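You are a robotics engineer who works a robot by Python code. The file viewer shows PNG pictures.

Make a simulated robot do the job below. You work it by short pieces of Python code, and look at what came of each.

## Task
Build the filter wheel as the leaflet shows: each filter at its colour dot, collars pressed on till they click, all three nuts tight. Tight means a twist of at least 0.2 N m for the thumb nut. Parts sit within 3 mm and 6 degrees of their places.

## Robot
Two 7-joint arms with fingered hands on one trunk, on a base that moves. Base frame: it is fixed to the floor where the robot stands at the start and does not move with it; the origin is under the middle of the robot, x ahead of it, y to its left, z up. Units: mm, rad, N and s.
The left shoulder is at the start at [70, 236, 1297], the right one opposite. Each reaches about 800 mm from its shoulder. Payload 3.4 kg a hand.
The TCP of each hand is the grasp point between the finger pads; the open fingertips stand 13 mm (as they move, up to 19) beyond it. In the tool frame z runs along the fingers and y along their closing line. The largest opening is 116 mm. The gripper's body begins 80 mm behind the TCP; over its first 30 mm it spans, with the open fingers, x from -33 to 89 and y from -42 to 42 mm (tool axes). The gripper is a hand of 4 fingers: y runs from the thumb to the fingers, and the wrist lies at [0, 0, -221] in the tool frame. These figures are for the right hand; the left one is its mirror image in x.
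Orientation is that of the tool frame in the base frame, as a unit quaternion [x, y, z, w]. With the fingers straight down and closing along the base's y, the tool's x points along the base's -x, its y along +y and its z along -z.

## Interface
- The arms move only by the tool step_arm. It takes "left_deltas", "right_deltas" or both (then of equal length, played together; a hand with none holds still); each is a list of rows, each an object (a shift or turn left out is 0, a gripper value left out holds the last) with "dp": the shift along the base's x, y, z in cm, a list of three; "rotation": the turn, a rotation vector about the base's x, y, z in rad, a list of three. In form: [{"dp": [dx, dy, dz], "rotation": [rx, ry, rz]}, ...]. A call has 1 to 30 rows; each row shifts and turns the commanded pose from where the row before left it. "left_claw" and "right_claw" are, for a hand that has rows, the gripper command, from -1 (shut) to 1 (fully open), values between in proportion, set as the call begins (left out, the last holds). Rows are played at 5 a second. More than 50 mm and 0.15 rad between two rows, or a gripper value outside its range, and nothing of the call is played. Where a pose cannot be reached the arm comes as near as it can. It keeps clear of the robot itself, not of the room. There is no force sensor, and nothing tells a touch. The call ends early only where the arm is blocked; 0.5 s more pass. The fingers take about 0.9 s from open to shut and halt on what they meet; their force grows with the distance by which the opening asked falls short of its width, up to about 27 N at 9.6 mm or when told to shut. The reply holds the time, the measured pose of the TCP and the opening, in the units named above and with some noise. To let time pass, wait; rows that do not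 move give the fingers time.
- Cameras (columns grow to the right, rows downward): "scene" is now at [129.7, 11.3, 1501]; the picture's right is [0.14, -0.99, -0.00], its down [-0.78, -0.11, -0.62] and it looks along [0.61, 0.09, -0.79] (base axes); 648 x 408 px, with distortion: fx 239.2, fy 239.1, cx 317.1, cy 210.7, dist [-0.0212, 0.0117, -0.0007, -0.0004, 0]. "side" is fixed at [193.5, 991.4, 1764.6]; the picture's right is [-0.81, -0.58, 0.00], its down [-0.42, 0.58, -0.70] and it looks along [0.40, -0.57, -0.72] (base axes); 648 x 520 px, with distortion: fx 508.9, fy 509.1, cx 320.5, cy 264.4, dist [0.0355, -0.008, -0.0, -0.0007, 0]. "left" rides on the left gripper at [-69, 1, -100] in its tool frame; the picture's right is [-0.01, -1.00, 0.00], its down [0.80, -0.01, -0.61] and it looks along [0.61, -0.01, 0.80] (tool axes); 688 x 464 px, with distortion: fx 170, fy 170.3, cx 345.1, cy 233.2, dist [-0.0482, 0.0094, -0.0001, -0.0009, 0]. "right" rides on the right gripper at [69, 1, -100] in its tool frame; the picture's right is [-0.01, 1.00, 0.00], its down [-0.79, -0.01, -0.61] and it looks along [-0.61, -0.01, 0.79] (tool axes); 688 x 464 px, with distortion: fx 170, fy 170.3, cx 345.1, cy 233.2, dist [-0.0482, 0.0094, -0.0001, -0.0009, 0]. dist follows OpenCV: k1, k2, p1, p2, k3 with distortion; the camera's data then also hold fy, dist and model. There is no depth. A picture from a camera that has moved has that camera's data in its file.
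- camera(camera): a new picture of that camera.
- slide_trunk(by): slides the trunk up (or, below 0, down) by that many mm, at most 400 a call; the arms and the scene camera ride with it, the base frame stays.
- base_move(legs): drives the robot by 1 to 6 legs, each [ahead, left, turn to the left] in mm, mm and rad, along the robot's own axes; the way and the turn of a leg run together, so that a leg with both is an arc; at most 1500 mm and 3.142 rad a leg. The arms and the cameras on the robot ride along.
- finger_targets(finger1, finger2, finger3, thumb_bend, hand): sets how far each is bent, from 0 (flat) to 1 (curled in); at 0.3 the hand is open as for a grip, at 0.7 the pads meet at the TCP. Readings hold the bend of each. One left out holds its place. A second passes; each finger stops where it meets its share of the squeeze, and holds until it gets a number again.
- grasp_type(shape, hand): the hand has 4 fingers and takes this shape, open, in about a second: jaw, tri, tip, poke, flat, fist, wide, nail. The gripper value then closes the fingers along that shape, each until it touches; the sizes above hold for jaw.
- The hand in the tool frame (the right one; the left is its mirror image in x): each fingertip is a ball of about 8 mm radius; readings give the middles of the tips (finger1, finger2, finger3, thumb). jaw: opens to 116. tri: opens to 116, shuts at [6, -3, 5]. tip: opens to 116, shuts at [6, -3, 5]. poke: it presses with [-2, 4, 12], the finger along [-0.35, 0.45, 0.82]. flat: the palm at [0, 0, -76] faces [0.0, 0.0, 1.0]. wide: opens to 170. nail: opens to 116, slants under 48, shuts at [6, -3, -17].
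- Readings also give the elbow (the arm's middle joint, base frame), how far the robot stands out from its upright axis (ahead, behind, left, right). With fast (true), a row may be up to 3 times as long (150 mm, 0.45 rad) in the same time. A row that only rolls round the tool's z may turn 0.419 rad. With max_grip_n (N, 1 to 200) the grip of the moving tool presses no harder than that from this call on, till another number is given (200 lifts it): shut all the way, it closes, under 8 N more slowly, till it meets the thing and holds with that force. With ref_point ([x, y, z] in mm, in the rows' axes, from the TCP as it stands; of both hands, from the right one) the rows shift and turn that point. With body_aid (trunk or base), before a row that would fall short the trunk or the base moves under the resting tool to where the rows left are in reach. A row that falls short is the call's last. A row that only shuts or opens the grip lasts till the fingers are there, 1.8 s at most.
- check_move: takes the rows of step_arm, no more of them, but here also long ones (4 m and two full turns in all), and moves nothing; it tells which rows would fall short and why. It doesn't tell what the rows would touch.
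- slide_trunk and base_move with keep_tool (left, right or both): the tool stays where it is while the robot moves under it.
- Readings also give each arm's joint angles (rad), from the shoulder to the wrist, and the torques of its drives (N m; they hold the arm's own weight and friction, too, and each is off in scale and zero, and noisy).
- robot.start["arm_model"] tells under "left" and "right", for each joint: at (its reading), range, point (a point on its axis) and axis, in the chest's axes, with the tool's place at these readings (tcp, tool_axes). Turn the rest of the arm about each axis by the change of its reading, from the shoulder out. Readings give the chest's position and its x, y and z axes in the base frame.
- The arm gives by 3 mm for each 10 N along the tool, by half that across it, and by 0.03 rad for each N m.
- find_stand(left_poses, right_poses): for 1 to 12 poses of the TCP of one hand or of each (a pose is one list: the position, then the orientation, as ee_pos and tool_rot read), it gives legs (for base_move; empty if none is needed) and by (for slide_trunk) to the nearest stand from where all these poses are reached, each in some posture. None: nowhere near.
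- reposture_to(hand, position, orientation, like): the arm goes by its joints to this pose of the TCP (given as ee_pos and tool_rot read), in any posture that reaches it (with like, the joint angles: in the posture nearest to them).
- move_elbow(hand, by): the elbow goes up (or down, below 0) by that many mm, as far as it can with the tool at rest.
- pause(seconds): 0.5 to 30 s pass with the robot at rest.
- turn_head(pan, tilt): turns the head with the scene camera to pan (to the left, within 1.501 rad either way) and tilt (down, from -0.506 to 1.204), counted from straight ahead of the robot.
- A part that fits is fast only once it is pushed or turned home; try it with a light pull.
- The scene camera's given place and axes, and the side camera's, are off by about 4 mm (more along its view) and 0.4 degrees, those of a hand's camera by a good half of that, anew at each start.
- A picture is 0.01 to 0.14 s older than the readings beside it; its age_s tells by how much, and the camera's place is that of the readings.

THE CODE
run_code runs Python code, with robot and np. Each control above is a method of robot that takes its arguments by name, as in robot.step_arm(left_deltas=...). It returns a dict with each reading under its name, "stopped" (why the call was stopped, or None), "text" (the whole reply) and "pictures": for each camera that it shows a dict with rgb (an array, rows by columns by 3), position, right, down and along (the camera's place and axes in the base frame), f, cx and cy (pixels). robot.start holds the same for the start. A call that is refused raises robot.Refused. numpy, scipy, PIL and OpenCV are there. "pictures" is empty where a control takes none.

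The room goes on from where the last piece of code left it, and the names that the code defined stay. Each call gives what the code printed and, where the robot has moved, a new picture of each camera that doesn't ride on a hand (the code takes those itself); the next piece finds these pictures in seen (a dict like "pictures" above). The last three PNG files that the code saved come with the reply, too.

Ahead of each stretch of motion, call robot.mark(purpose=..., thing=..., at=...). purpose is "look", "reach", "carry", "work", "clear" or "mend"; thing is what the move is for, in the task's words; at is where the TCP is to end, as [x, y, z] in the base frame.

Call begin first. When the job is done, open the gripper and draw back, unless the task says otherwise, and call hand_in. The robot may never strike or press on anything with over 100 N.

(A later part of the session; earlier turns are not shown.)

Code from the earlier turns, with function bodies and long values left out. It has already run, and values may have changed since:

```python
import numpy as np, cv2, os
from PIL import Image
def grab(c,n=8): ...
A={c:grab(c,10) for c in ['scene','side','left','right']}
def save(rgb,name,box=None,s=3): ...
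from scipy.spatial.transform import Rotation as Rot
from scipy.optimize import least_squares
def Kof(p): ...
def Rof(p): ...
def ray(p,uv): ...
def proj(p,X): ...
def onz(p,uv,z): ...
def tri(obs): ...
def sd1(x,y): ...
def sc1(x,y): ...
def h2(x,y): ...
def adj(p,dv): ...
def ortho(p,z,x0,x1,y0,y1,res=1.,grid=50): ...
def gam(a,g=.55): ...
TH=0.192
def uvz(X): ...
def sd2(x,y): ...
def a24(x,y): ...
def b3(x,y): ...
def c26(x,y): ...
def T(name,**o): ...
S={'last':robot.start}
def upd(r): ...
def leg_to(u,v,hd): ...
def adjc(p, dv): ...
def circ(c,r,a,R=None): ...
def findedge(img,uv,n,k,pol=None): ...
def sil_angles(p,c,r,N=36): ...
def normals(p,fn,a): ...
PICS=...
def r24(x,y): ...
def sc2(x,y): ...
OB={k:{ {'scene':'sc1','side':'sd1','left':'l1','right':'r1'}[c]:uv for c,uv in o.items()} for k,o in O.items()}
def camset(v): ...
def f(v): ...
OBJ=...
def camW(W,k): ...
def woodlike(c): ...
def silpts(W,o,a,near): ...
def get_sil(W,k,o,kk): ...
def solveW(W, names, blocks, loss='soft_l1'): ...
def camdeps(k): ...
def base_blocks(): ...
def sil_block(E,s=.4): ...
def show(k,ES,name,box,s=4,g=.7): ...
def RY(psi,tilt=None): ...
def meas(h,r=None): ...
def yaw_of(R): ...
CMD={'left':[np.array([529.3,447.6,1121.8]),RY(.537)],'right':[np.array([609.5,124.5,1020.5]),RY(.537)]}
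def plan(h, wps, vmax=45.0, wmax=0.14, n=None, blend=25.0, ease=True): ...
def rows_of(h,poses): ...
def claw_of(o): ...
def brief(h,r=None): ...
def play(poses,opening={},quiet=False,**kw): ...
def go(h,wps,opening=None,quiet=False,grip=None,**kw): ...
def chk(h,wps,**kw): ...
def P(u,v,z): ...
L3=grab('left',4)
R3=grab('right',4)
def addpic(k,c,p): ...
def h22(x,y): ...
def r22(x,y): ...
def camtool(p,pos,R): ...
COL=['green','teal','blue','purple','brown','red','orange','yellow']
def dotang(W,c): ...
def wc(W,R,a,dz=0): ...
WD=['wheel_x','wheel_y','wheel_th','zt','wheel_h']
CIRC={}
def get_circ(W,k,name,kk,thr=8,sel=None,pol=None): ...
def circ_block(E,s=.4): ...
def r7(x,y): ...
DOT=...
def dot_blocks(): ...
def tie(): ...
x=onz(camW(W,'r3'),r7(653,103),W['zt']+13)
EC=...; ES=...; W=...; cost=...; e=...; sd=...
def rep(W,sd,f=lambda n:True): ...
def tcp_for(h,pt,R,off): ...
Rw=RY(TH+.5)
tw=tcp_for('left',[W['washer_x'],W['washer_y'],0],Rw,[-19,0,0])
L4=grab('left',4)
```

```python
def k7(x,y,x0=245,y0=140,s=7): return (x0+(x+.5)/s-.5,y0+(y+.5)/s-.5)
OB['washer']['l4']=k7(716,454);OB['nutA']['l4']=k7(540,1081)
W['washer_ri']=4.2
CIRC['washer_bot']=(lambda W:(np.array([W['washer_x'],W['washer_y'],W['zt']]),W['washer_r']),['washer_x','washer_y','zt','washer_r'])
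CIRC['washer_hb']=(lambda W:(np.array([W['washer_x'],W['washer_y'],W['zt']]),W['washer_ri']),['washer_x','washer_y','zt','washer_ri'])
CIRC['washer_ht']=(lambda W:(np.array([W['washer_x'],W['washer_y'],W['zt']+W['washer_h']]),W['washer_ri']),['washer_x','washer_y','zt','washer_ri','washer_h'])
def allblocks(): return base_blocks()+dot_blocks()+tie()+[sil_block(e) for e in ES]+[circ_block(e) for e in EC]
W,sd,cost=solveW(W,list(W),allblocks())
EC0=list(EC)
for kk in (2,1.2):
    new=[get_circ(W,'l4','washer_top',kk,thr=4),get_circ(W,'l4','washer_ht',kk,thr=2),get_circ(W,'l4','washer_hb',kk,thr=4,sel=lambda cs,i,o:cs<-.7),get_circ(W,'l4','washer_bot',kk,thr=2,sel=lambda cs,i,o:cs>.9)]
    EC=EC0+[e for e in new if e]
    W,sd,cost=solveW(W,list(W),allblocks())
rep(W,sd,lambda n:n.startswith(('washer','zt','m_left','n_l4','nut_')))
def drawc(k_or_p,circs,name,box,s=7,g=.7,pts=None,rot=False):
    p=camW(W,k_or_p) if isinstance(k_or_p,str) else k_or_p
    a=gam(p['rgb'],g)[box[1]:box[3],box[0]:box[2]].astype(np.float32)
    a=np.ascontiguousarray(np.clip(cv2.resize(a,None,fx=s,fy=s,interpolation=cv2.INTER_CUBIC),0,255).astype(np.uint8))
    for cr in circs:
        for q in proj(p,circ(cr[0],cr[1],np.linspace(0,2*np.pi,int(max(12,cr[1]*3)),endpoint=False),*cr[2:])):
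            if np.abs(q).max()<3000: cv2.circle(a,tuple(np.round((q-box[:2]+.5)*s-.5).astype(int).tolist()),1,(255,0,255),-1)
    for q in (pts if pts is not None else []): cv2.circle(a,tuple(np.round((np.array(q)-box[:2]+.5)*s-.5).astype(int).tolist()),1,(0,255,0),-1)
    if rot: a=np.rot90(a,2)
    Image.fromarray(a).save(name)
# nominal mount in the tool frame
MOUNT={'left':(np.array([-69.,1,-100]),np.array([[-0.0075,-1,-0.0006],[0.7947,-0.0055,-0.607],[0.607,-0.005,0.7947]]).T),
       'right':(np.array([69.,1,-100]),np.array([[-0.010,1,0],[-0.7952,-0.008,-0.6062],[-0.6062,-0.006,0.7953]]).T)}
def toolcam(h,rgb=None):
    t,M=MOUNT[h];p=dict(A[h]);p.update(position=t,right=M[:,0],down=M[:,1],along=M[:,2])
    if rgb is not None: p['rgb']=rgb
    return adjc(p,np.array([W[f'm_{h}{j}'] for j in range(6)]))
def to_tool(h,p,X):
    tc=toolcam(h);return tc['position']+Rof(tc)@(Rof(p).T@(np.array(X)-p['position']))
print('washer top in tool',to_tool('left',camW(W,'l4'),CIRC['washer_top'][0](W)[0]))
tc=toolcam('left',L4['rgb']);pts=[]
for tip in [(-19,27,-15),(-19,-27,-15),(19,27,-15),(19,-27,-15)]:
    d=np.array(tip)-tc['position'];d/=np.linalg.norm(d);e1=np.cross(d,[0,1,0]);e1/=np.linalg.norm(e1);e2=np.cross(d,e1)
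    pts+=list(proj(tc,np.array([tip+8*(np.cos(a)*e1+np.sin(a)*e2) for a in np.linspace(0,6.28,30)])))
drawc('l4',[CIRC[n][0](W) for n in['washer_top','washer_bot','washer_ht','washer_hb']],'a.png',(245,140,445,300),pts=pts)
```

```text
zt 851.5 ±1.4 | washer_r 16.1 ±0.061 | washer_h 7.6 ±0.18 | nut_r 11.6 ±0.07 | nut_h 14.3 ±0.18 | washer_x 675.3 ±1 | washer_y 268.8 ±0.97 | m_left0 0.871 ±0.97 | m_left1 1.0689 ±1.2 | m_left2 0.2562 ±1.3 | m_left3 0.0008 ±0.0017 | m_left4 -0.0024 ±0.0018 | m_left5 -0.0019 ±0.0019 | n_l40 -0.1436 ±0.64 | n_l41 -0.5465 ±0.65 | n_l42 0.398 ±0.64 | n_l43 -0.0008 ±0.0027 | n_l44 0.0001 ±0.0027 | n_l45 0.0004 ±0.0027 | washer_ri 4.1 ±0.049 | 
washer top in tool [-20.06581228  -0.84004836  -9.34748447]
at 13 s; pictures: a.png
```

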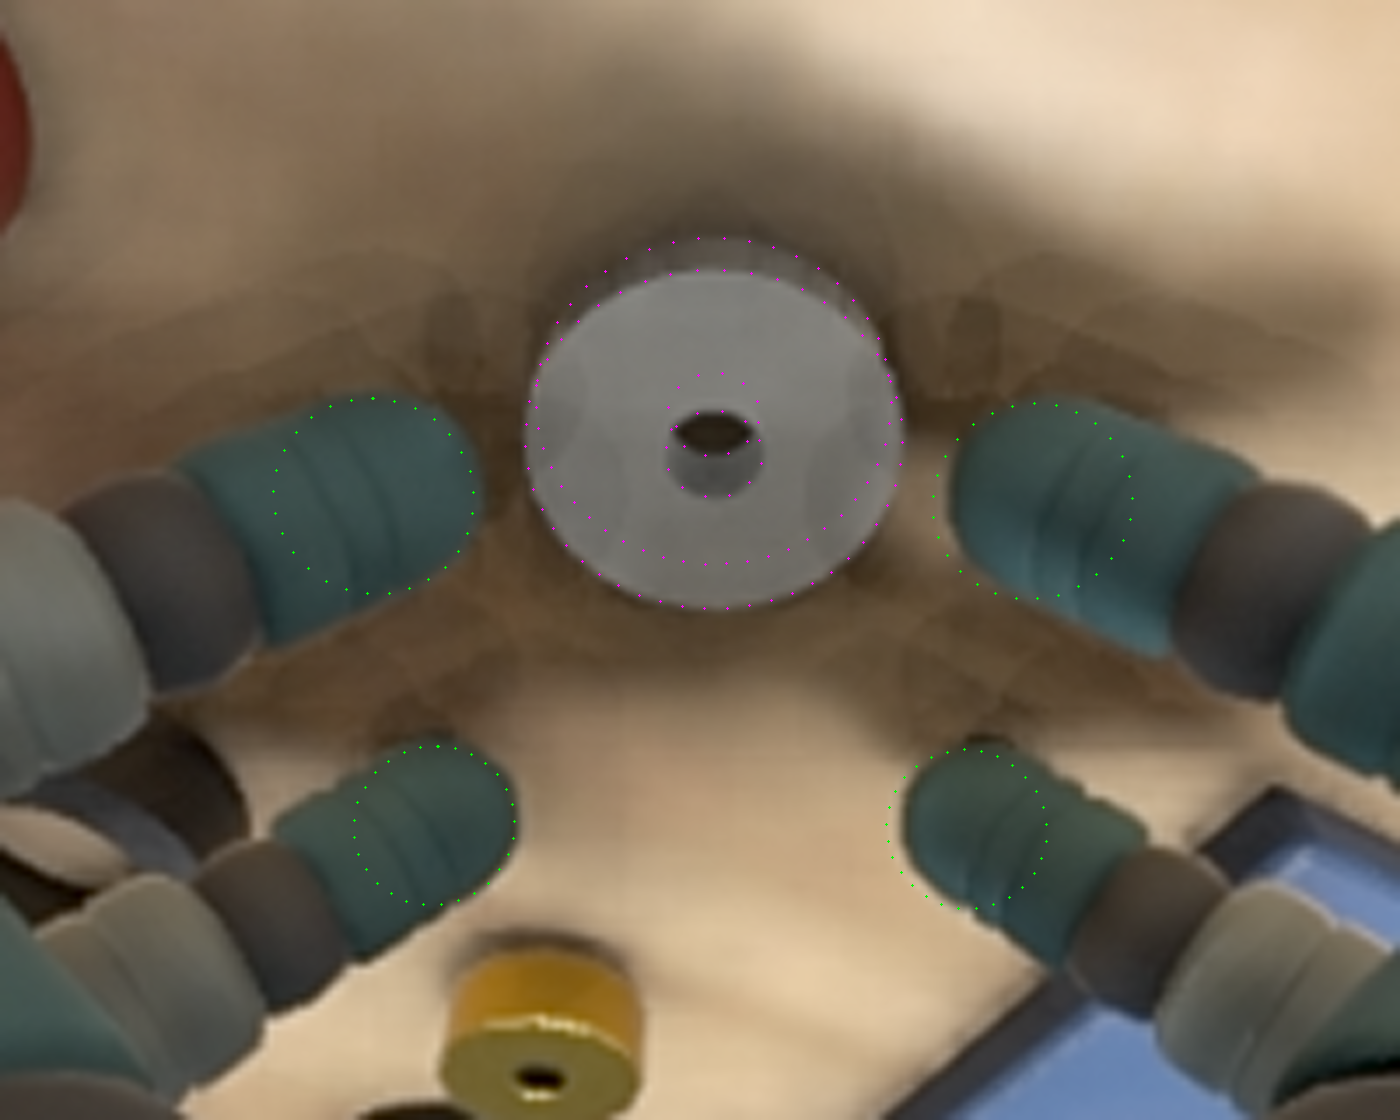

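```python
p0,Rc=CMD['left']
p1=p0+Rc.apply([-.7,0,0])+[0,0,-5.3]
r=play({'left':[((p0+p1)/2,Rc),(p1,Rc)]})
r=play({'left':[(p1,Rc)]},{'left':0},max_grip_n=6)
La=grab('left',2)
robot.mark(purpose='carry',thing='washer',at=[598,45,866])
r=play({'left':[(p1+[0,0,z],Rc) for z in (4,12,20,28)]})
L5=grab('left',4)
save(gam(La['rgb'],.7),'a.png',(245,140,445,300),5)
save(gam(L5['rgb'],.7),'b.png',(245,140,445,300),7)
```

```text
left t 13.9 pos [660.5 259.1 844.3] err [-0.7  1.9 -1.4] rerr [-0.001  0.004  0.002] yaw 0.694 open 41.3 
  q [1.332, 0.035, -1.646, 1.087, -1.745, 1.389, -0.335] tq [14.06, -1.7, 4.53, 0.47, -0.03, -0.06, 0.02] 
  elbow [385.5, 387.6, 1127.6] tips [[-19.1, 27.3, -15.1], [18.7, 27.1, -15.0], [18.7, -26.0, -15.4], [-19.3, -27.4, -14.7]] [0.6, 0.6, 0.6, 0.48]
left t 15.4 pos [660.6 258.8 844.6] err [-0.6  1.6 -1.1] rerr [-0.001  0.004  0.002] yaw 0.694 open 19.2 
  q [1.333, 0.033, -1.646, 1.087, -1.745, 1.389, -0.335] tq [14.04, -1.07, 4.31, 0.65, -0.01, -0.01, 0.01] 
  elbow [385.5, 387.6, 1127.6] tips [[-19.3, 22.3, -17.0], [18.4, 10.0, -16.9], [19.5, -10.2, -17.9], [-18.7, -21.7, -17.2]] [0.64, 0.74, 0.74, 0.48]
left t 16.9 pos [660.4 257.8 873. ] err [-0.8  0.6 -0.7] rerr [-0.001  0.004  0.002] yaw 0.694 open 0.1 
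  q [1.379, 0.056, -1.62, 1.138, -1.719, 1.438, -0.316] tq [14.82, -1.09, 4.78, 0.48, 0.03, -0.01, -0.04] 
  elbow [387.0, 393.2, 1141.6] tips [[-19.6, 9.6, -16.7], [18.9, 5.5, -15.9], [19.2, -6.4, -16.1], [-18.7, -9.0, -17.2]] [0.74, 0.76, 0.76, 0.52]
at 17 s; pictures: scene, side, a.png, b.png
```

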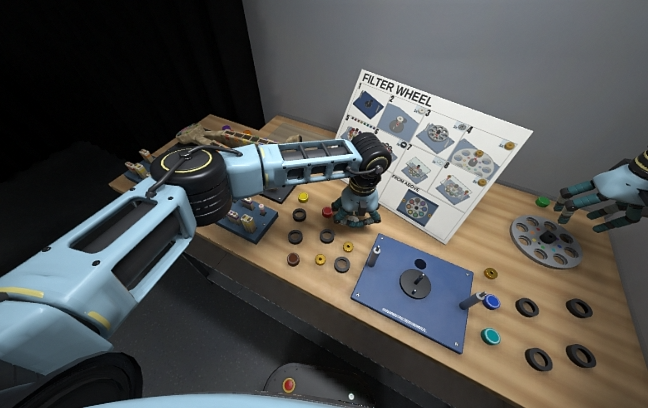

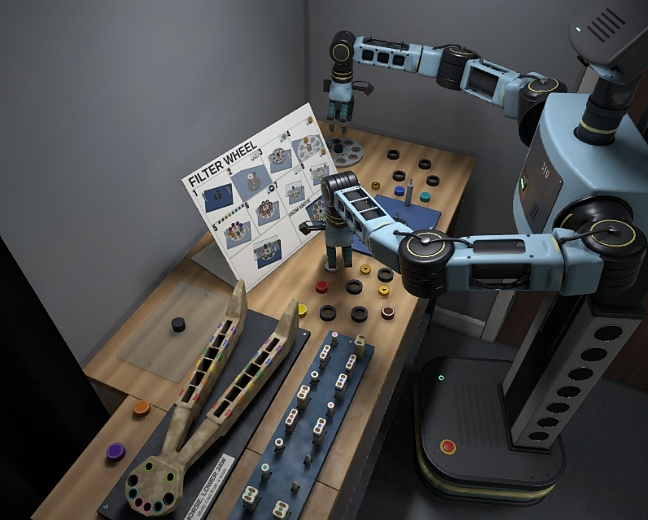

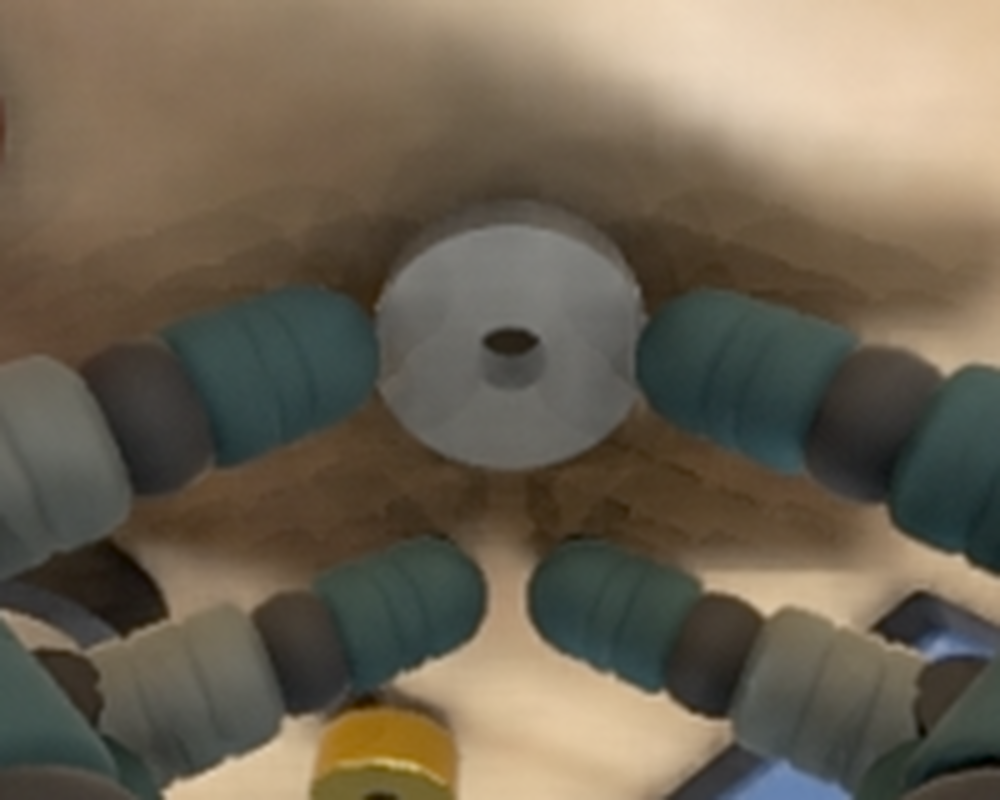

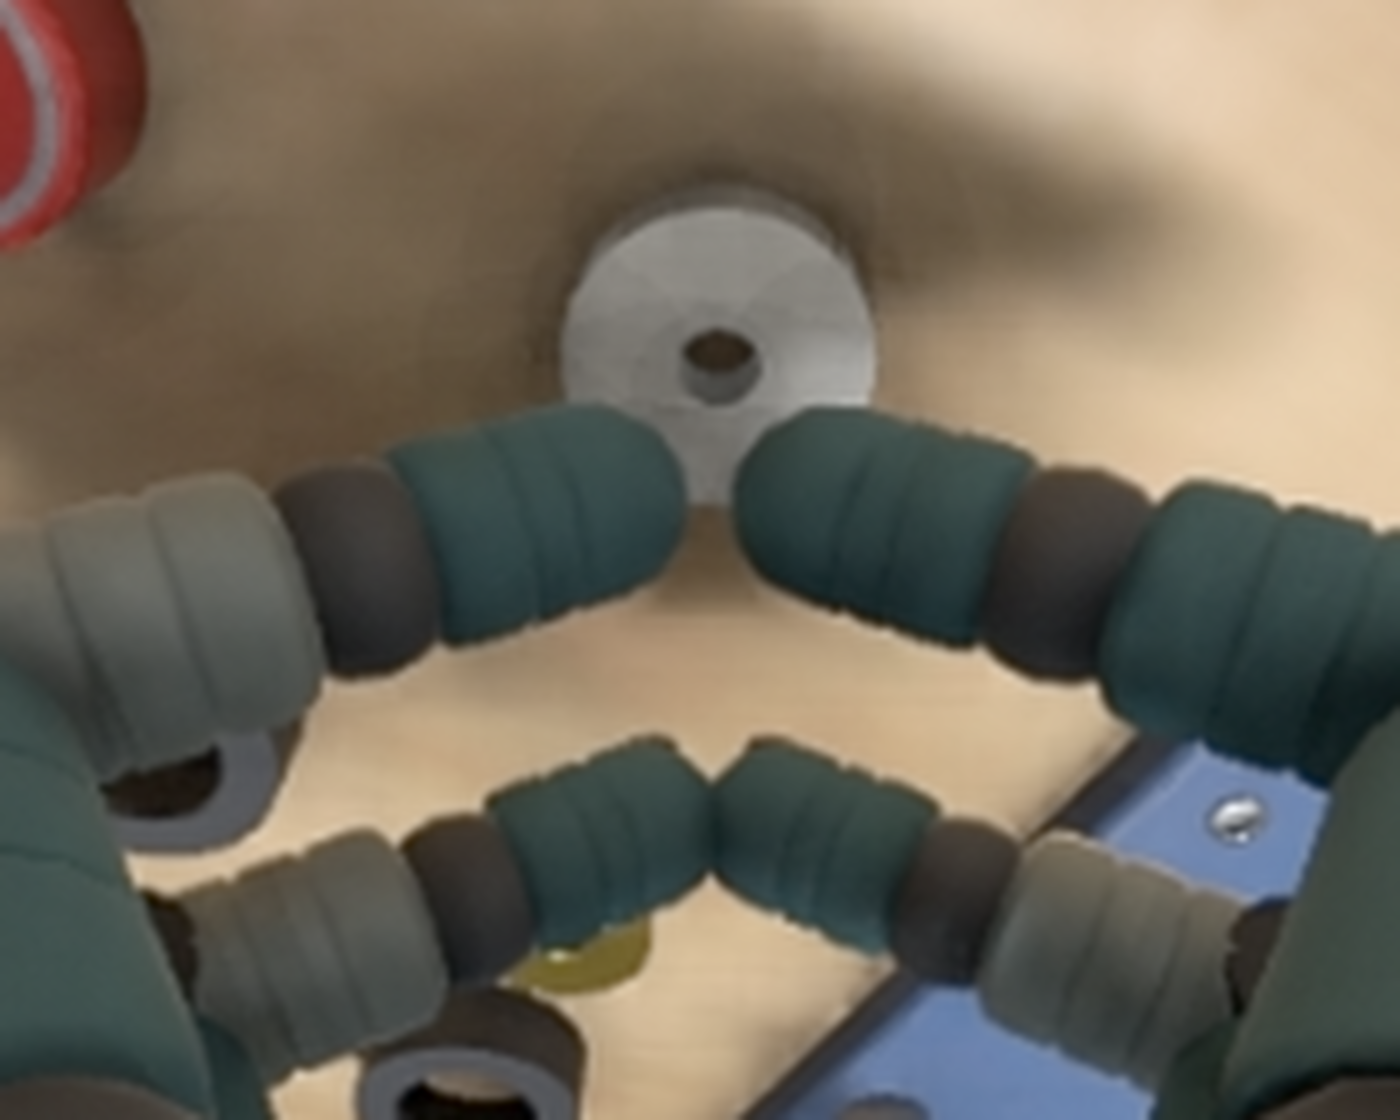

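```python
def hcam(h,p): return adjc(p,np.array([W[f'm_{h}{j}'] for j in range(6)]))
x4=onz(hcam('left',L4),k7(716,454),859.1);x5=onz(hcam('left',L5),k7(722,367),859.1);print(x4,x5)
robot.mark(purpose='mend',thing='washer',at=[float(p1[0]),float(p1[1]),842.])
d=(x5-x4)*[1,1,0]
r=play({'left':[(p1+d+[0,0,z],Rc) for z in (28,26,22,14,6,1,-2,-3)]},{'left':41},max_grip_n=200)
Lb=grab('left',2);save(gam(Lb['rgb'],.7),'a.png',(245,140,445,300),5)
print(Lb['position'],La['position'],L4['position'])
```

```text
[675.25451437 268.26511016 859.1       ] [675.09754998 267.6052857  859.1       ]
left t 19.1 pos [659.4 256.3 844. ] err [-1.6 -0.2  1.3] rerr [-0.001  0.004  0.002] yaw 0.694 open 40.8 
  q [1.332, 0.031, -1.648, 1.086, -1.745, 1.386, -0.332] tq [12.81, -1.58, 3.62, 0.37, -0.09, -0.11, -0.05] 
  elbow [388.0, 385.9, 1128.3] tips [[-19.3, 27.5, -15.0], [19.5, 26.4, -14.9], [18.8, -26.2, -14.9], [-18.9, -27.4, -15.9]] [0.6, 0.6, 0.6, 0.48]
[712.3 300.4 944.2] [713.4 303.7 943.8] [712.2 301.3 950.2]
at 19 s; pictures: scene, side, a.png
```

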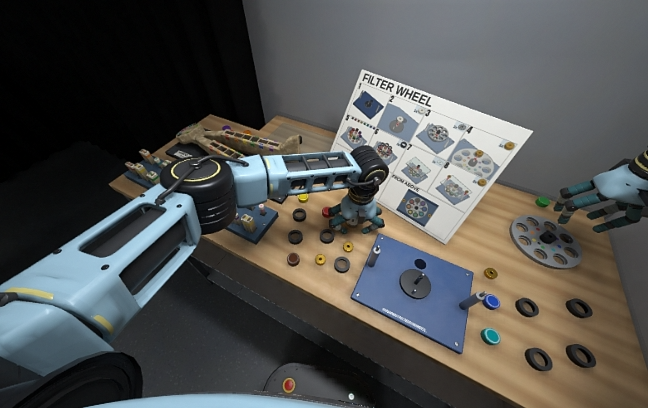

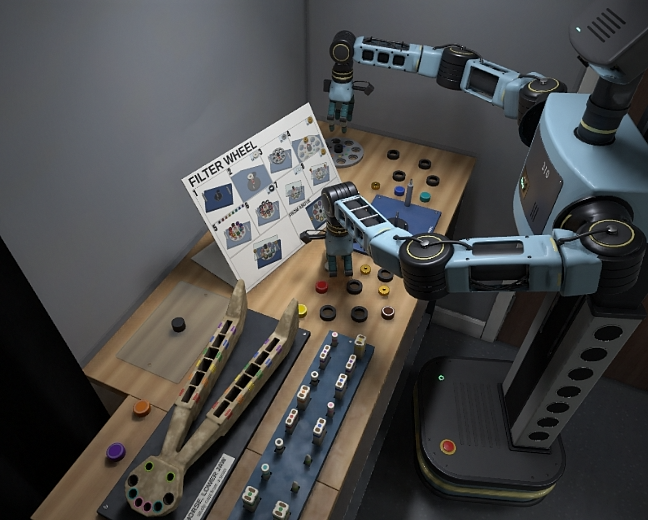

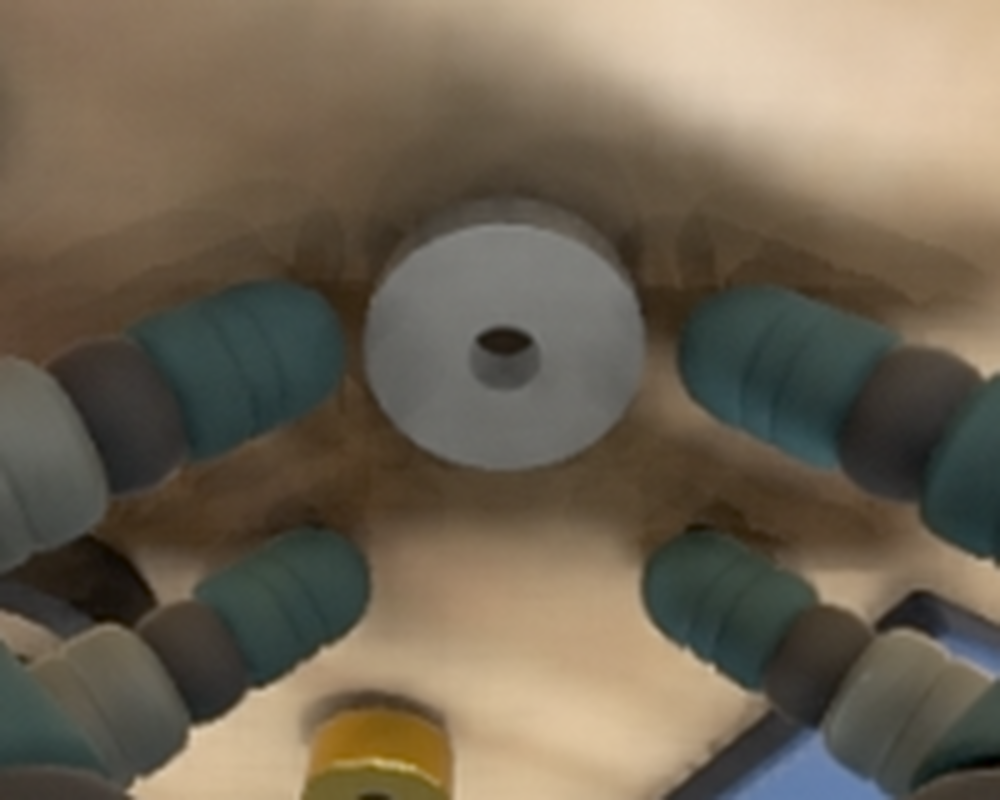

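```python
p2=CMD['left'][0].copy()
robot.mark(purpose='reach',thing='washer',at=[float(x) for x in p2+[0,0,-2.4]])
r=play({'left':[(p2+[0,0,z],Rc) for z in (-1.4,-2.4,-2.4,-2.4,-2.4,-2.4)]},{'left':0},max_grip_n=9)
La=grab('left',2);save(gam(La['rgb'],.7),'a.png',(245,140,445,300),5)
```

```text
left t 21.0 pos [659.  256.2 840.4] err [-2.  -0.3  0.1] rerr [0.001 0.003 0.004] yaw 0.696 open 18.8 
  q [1.326, 0.03, -1.651, 1.08, -1.749, 1.381, -0.335] tq [12.33, -1.06, 3.17, 0.17, 0.0, 0.03, -0.03] 
  elbow [388.5, 387.3, 1124.0] tips [[-19.3, 23.0, -18.8], [19.2, 5.9, -16.7], [19.4, -7.0, -17.2], [-19.3, -21.9, -18.2]] [0.63, 0.76, 0.76, 0.48]
at 21 s; pictures: scene, side, a.png
```

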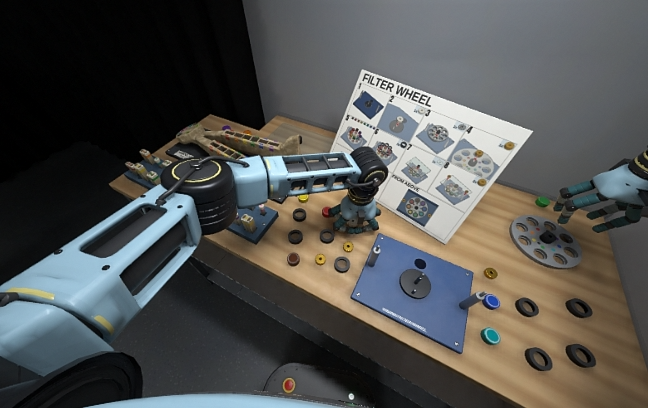

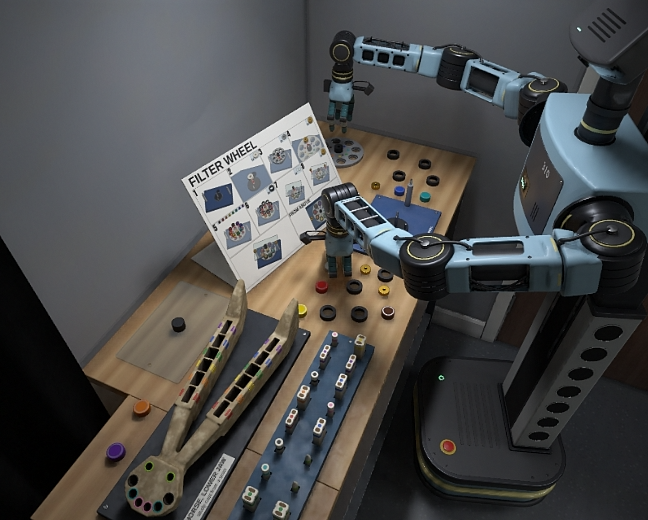

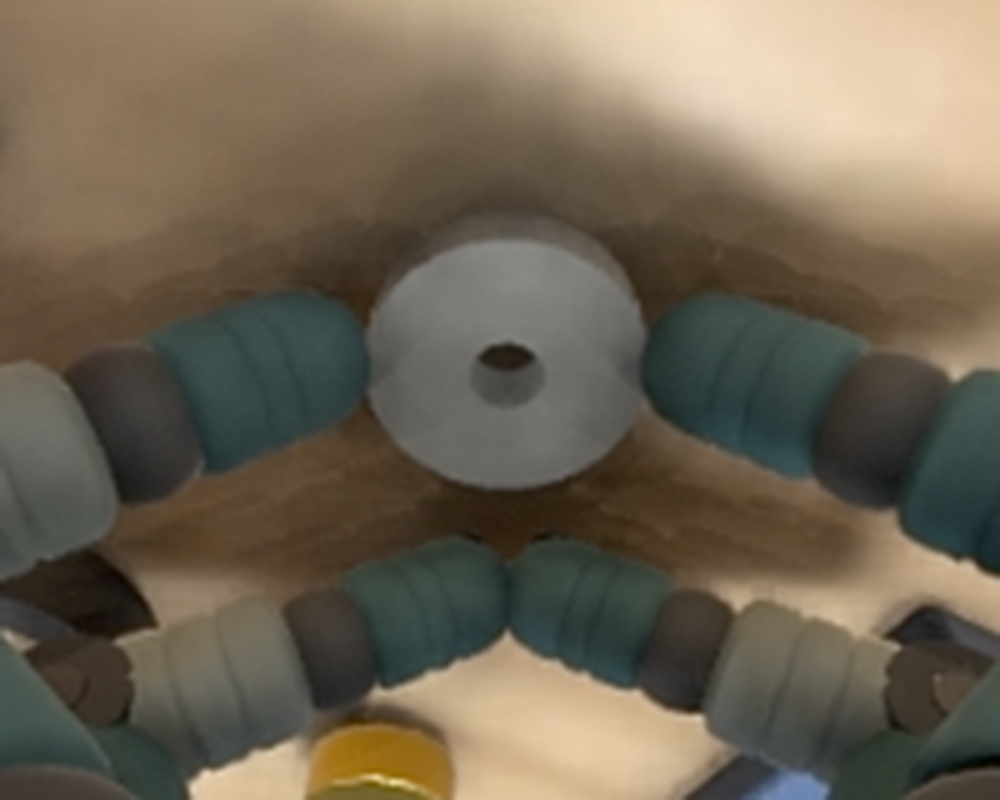

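```python
p3=CMD['left'][0].copy()
robot.mark(purpose='carry',thing='washer',at=[598,45,866])
r=play({'left':[(p3+[0,0,z],Rc) for z in (2,6,12,20,28)]})
L6=grab('left',4);save(gam(L6['rgb'],.7),'a.png',(245,140,445,300),7)
```

```text
left t 22.7 pos [660.4 256.4 866.3] err [-0.6 -0.1 -2. ] rerr [-0.001  0.004  0.002] yaw 0.694 open 17.3 
  q [1.37, 0.049, -1.627, 1.127, -1.724, 1.426, -0.318] tq [14.98, -1.58, 4.96, 0.87, 0.06, 0.02, 0.05] 
  elbow [387.9, 391.2, 1135.9] tips [[-18.7, 22.5, -18.5], [18.8, 6.1, -17.8], [18.9, -6.0, -18.6], [-18.8, -20.9, -17.5]] [0.64, 0.76, 0.76, 0.48]
at 23 s; pictures: scene, side, a.png
```

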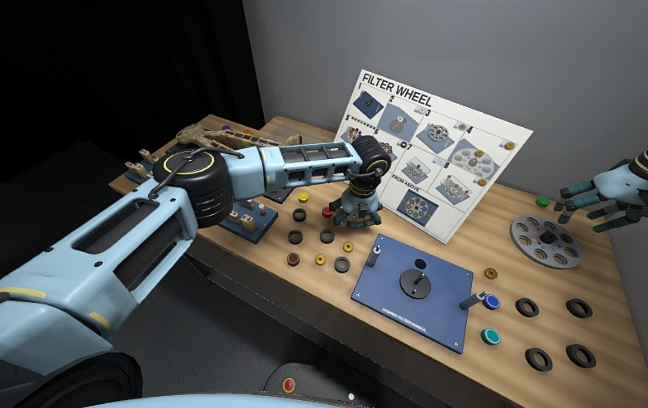

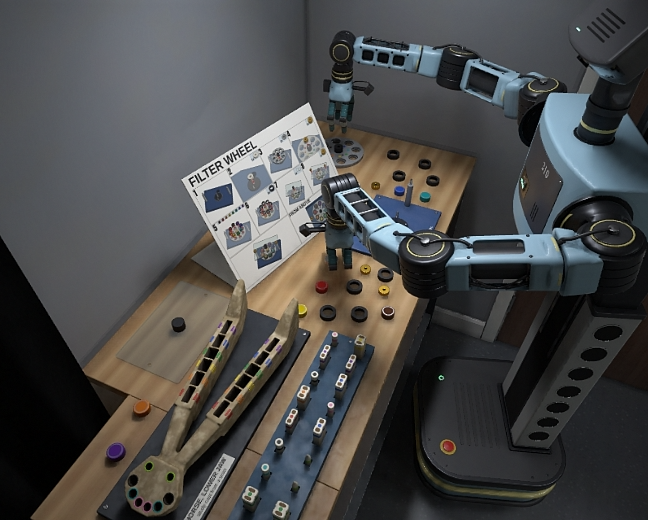

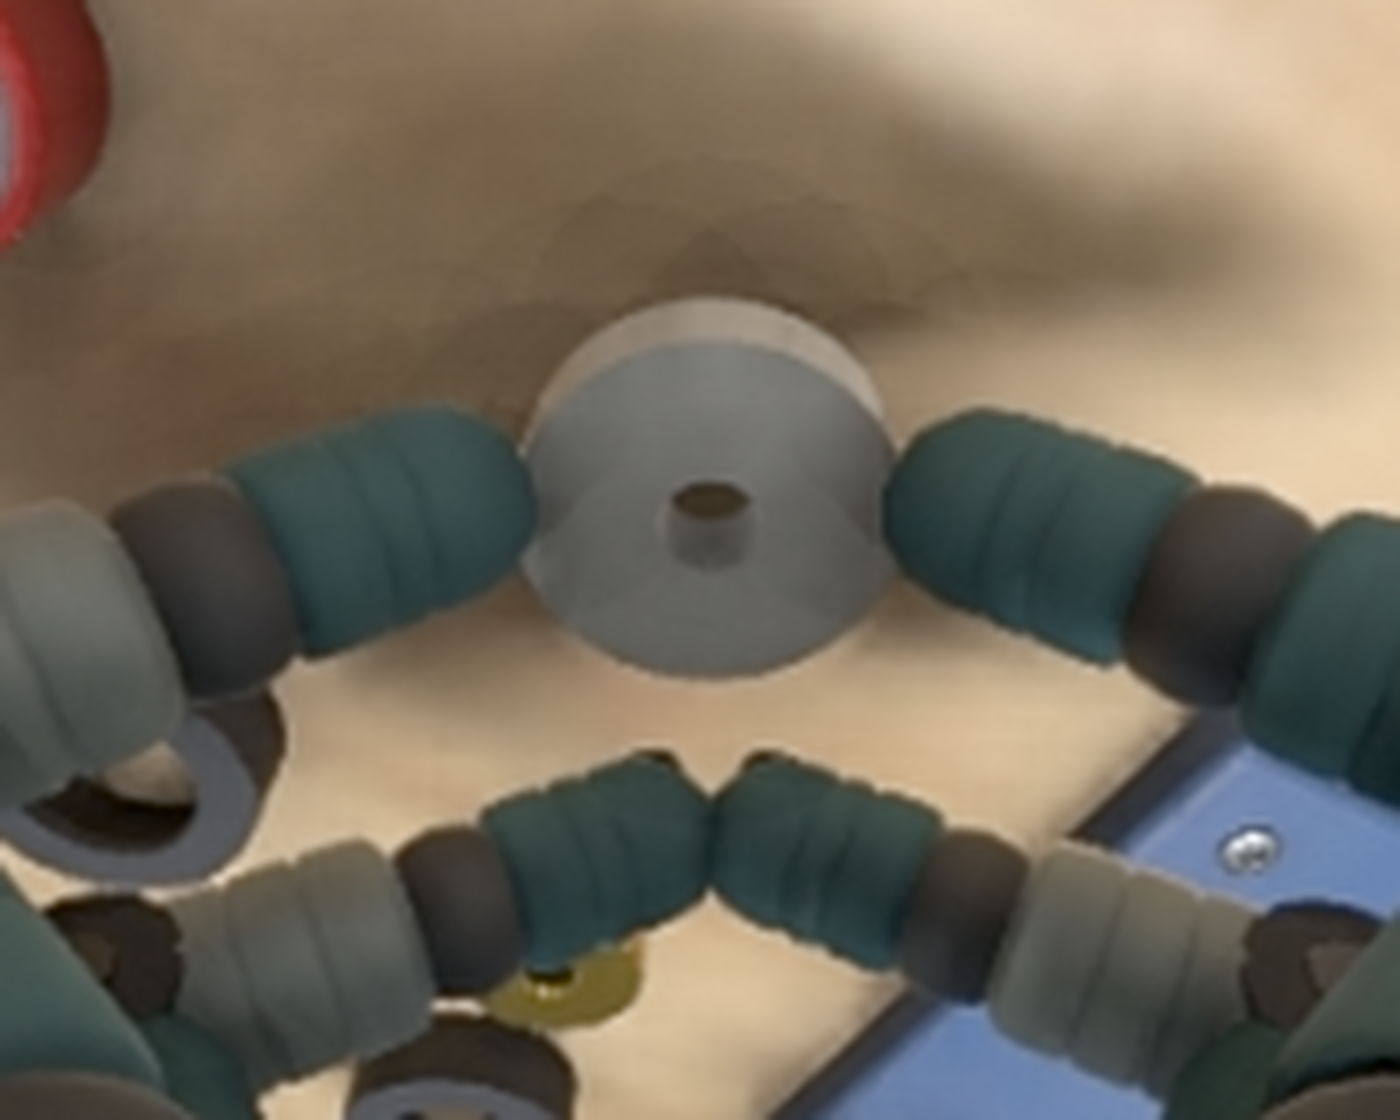

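```python
def tealish(c): return (c[:,1]>c[:,0]*1.25)&(c[:,2]>c[:,0]*1.2)
def fit_obj(p,x0,prims,free=(0,1,2,3,4),ks=(3,2,1.3,1.2),prior=None,thr=2.5,up=1,verbose=True):
    # x=(cx,cy,cz,tilt x,tilt y); prims: (dz,r,selector(cos to camera, inside colour, outside colour),pol[,offset xy])
    x=np.array(x0,float);img=np.asarray(p['rgb'],np.float32);h,w=img.shape[:2]
    def pts(x,pr,a):
        R=Rot.from_rotvec([x[3],x[4],0]).as_matrix()
        if len(x)>5: R=R@Rot.from_rotvec([0,0,x[5]]).as_matrix()
        o=pr[4] if len(pr)>4 else (0,0)
        return circ([o[0],o[1],up*pr[0]],pr[1],a)@R.T+x[:3]
    free=list(free)
    for kk in ks:
        E=[]
        for pr in prims:
            c=pts(x,pr,np.array([0,np.pi])).mean(0);D=np.linalg.norm(c-p['position'])
            a=np.linspace(0,2*np.pi,int(np.clip(pr[1]*p['f']/D*5,14,140)),endpoint=False)
            uv,n=normals(p,lambda b:pts(x,pr,b),a);e,st,ins,out=findedge(img,uv,n,kk,pr[3])
            rad=pts(x,pr,a)-c;d=(p['position']-c)[:2];cs=rad[:,:2]@d/np.linalg.norm(d)/pr[1]
            ok=(st>thr)&(uv[:,0]>4)&(uv[:,0]<w-5)&(uv[:,1]>4)&(uv[:,1]<h-5)
            if pr[2] is not None: ok&=pr[2](cs,ins,out)
            if ok.sum()>2: E.append((pr,a[ok],e[ok],n[ok]))
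        def f(v):
            y=x.copy();y[free]=v
            r=np.concatenate([((proj(p,pts(y,pr,a))-e)*n).sum(1)/.25 for pr,a,e,n in E])
            return r if prior is None else np.r_[r,(y-np.array(x0))/np.array(prior)]
        s=least_squares(f,x[free],loss='cauchy',f_scale=1.2);x[free]=s.x
    sd=np.sqrt(np.diag(np.linalg.pinv(s.jac.T@s.jac)))
    if verbose: print('fit',x.round(3),'sd',sd.round(3),'n',[len(e[1]) for e in E],'med px',round(np.median(np.abs(s.fun))*.25,3))
    S['dbg']=(np.concatenate([proj(p,pts(x,pr,a)) for pr,a,e,n in E]),np.concatenate([e for pr,a,e,n in E]))
    return x
def dbg(p,name='a.png',s=7,g=.7,pad=14,rot=False):
    m,e=S['dbg'];lo=np.maximum(m.min(0)-pad,0).astype(int);hi=(m.max(0)+pad).astype(int)
    s=min(s,1500/(hi-lo).max());a=gam(p['rgb'],g)[lo[1]:hi[1],lo[0]:hi[0]].astype(np.float32)
    a=np.ascontiguousarray(np.clip(cv2.resize(a,None,fx=s,fy=s,interpolation=cv2.INTER_CUBIC),0,255).astype(np.uint8))
    for q in e: cv2.circle(a,tuple(np.round((q-lo+.5)*s-.5).astype(int).tolist()),1,(0,255,0),-1)
    for q in m: cv2.circle(a,tuple(np.round((q-lo+.5)*s-.5).astype(int).tolist()),1,(255,0,255),-1)
    Image.fromarray(np.rot90(a,2) if rot else a).save(name)
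nt=lambda cs,i,o:~tealish(i)&~tealish(o)
WPR=[(0,16.1,lambda cs,i,o:nt(cs,i,o)&(np.abs(cs)>.3),None),(-7.6,16.1,lambda cs,i,o:nt(cs,i,o)&(cs>.6),None),(0,4.1,None,None),(-7.6,4.1,lambda cs,i,o:cs<-.7,None)]
tc=toolcam('left',L4['rgb']);fit_obj(tc,[-20,-.8,-9.3,0,0],WPR,up=-1)
tc=toolcam('left',L6['rgb']);xw=fit_obj(tc,[-19,-.5,-17,0,0],WPR,up=-1);dbg(tc)
sp=np.array([W['p_spindlex'],W['p_spindley'],0])
tg=tcp_for('left',sp,Rc,[xw[0],xw[1],0]);tg[2]=965
robot.mark(purpose='carry',thing='washer',at=[float(tg[0]),float(tg[1]),862.])
p=CMD['left'][0]
r=go('left',[([p[0],p[1]-10,960],None),([p[0]-25,p[1]-90,972],None),(tg,None)],vmax=38)
L7=grab('left',6);addpic('l7','left',L7)
save(gam(L7['rgb'],.6),'b.png',(120,40,570,330),3.5)
```

```text
fit [-19.975  -0.857  -9.22    0.001  -0.01 ] sd [0.062 0.029 0.141 0.005 0.004] n [107, 34, 33, 8] med px 0.089
fit [-18.581  -0.561 -14.555   0.005   0.335] sd [0.069 0.045 0.168 0.014 0.008] n [108, 36, 20, 5] med px 0.26
left t 25.3 pos [597.3  47.6 963.9] err [-0.6  0.9 -1.1] rerr [0.001 0.004 0.004] yaw 0.696 open 0.1 
  q [1.515, -0.311, -1.55, 1.295, -1.632, 1.593, 0.192] tq [11.03, -1.1, 5.43, 0.44, -0.02, -0.08, -0.01] 
  elbow [422.0, 301.8, 1180.2] tips [[-18.9, 8.9, -17.5], [19.2, 5.7, -16.0], [18.7, -6.3, -15.6], [-18.9, -5.9, -17.3]] [0.75, 0.76, 0.76, 0.55]
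at 25 s; pictures: scene, side, a.png, b.png
```

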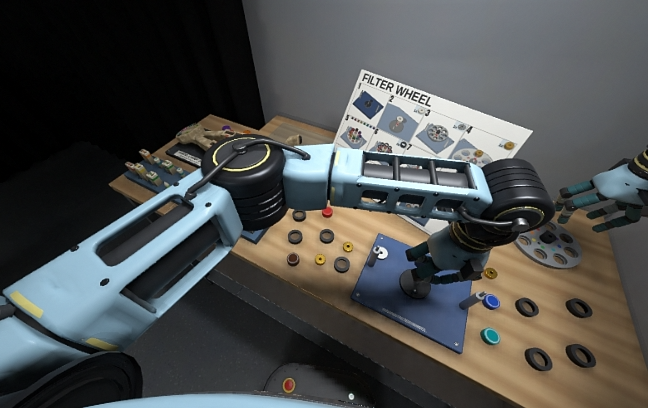

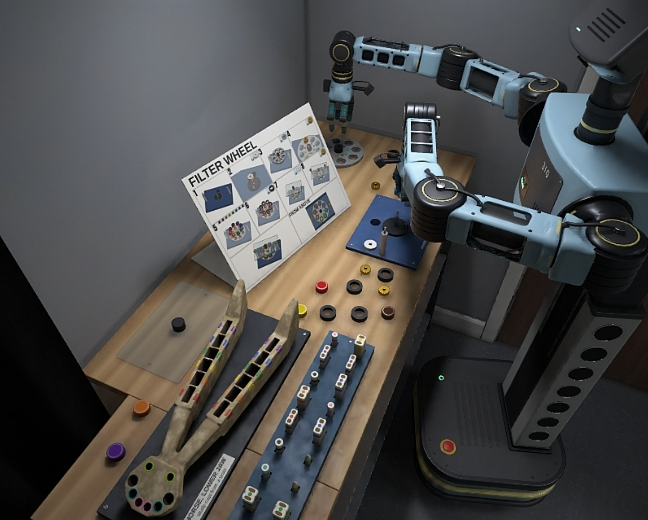

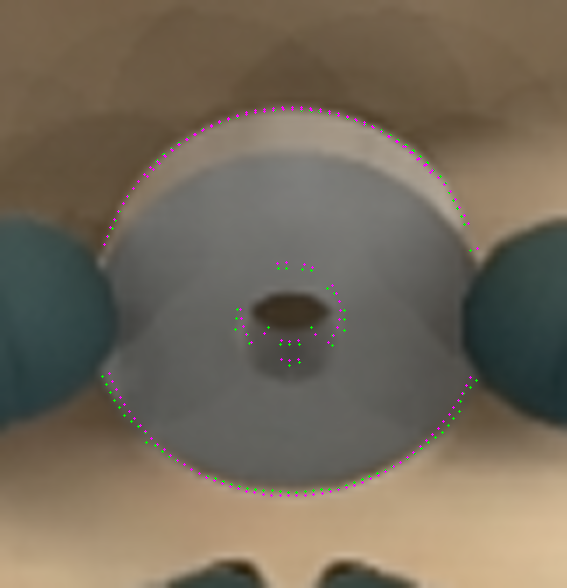

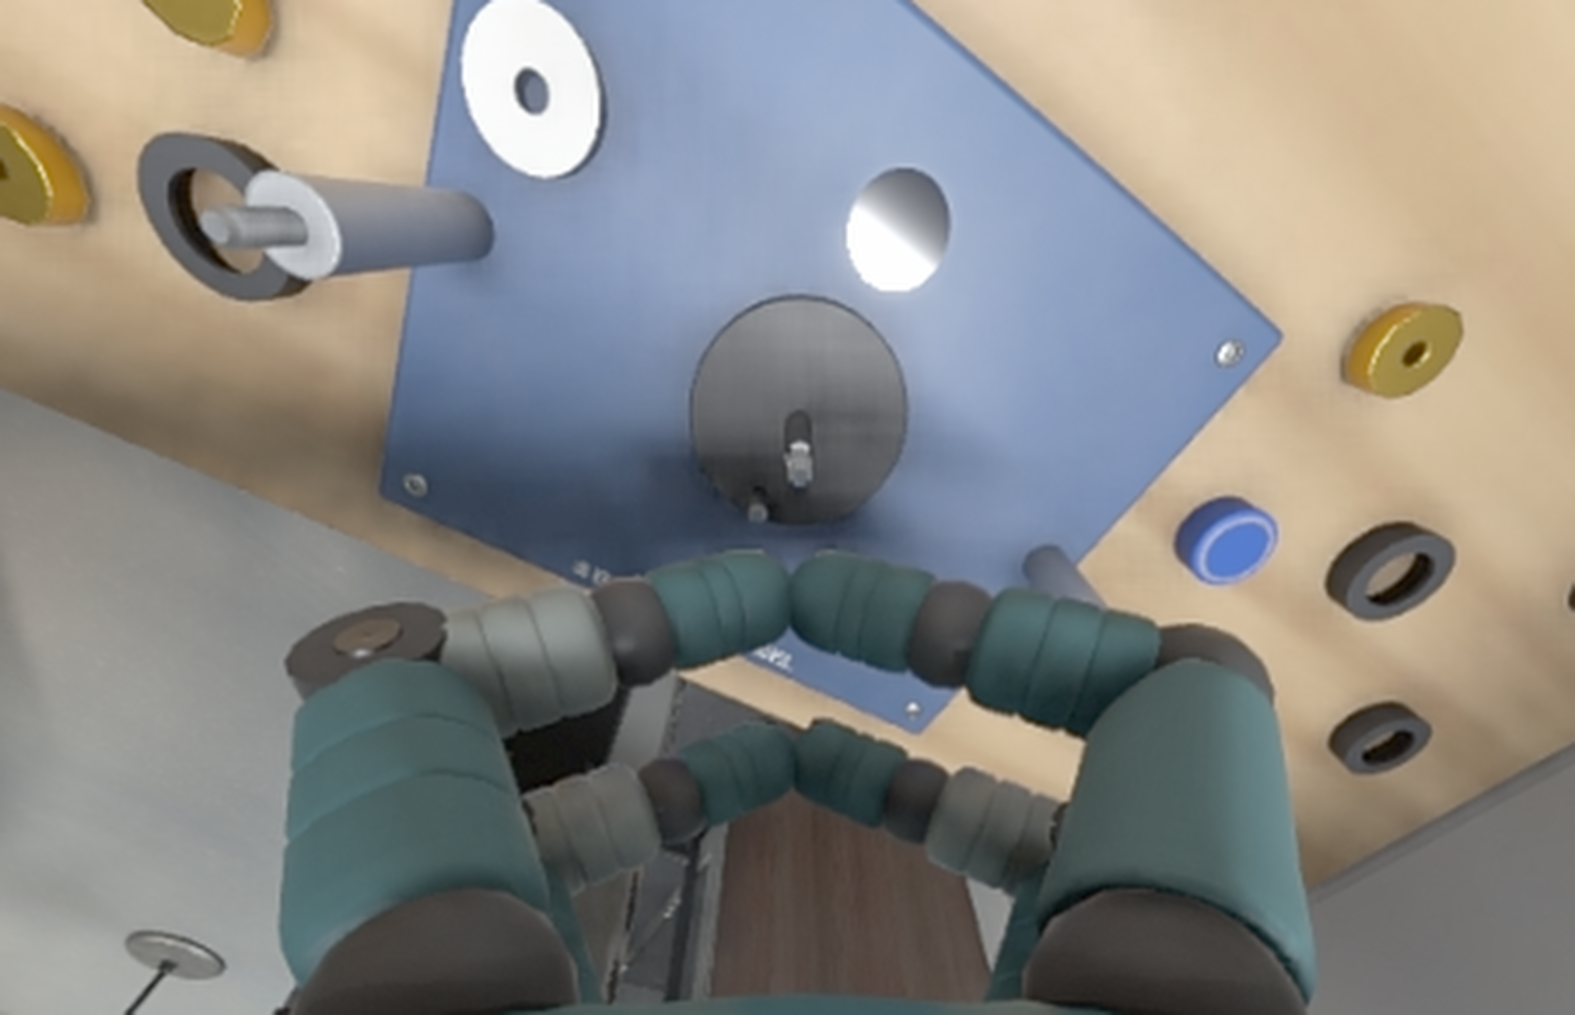

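```python
WPR2=[(0,16.1,lambda cs,i,o:nt(cs,i,o)&(np.abs(cs)>.35),None),(-7.6,16.1,lambda cs,i,o:nt(cs,i,o)&(cs>.6),None),(0,4.1,None,None),(-7.6,4.1,lambda cs,i,o:cs<-.7,None)]
def init_from(tc,uv,z): 
    d=ray(tc,np.array(uv));return tc['position']+d*(z-tc['position'][2])/d[2]
for nm,pic,uv,z in(('Lb',Lb,k7(505,358,s=5),-16.5),('La',La,k7(507,374,s=5),-19),('L6',L6,k7(710,526),-17.5)):
    tc=toolcam('left',pic['rgb']);print(nm);x=fit_obj(tc,[*init_from(tc,uv,z),0,0],WPR2,up=-1,ks=(1.5,1.3,1.2,1.2));dbg(tc,nm+'.png')
ims=[Image.open(n+'.png') for n in('Lb','La','L6')]
o=Image.new('RGB',(sum(i.width for i in ims),max(i.height for i in ims)));x=0
for i in ims:o.paste(i,(x,0));x+=i.width
o.save('a.png')
save(gam(L7['rgb'],.6),'b.png',(280,180,420,290),10)
save(gam(L6['rgb'],.6),'c.png',(280,170,420,290),10)
```

```text
Lb
fit [-18.865  -0.237 -15.338  -0.001  -0.01 ] sd [0.059 0.024 0.126 0.004 0.004] n [108, 37, 35, 9] med px 0.077
La
fit [-18.185  -0.531 -18.011  -0.001  -0.002] sd [0.065 0.026 0.128 0.005 0.004] n [107, 35, 36, 9] med px 0.097
L6
fit [-17.719  -0.575 -17.369   0.001  -0.023] sd [0.064 0.034 0.13  0.005 0.004] n [106, 39, 34, 9] med px 0.112
at 25 s; pictures: a.png, b.png, c.png
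```

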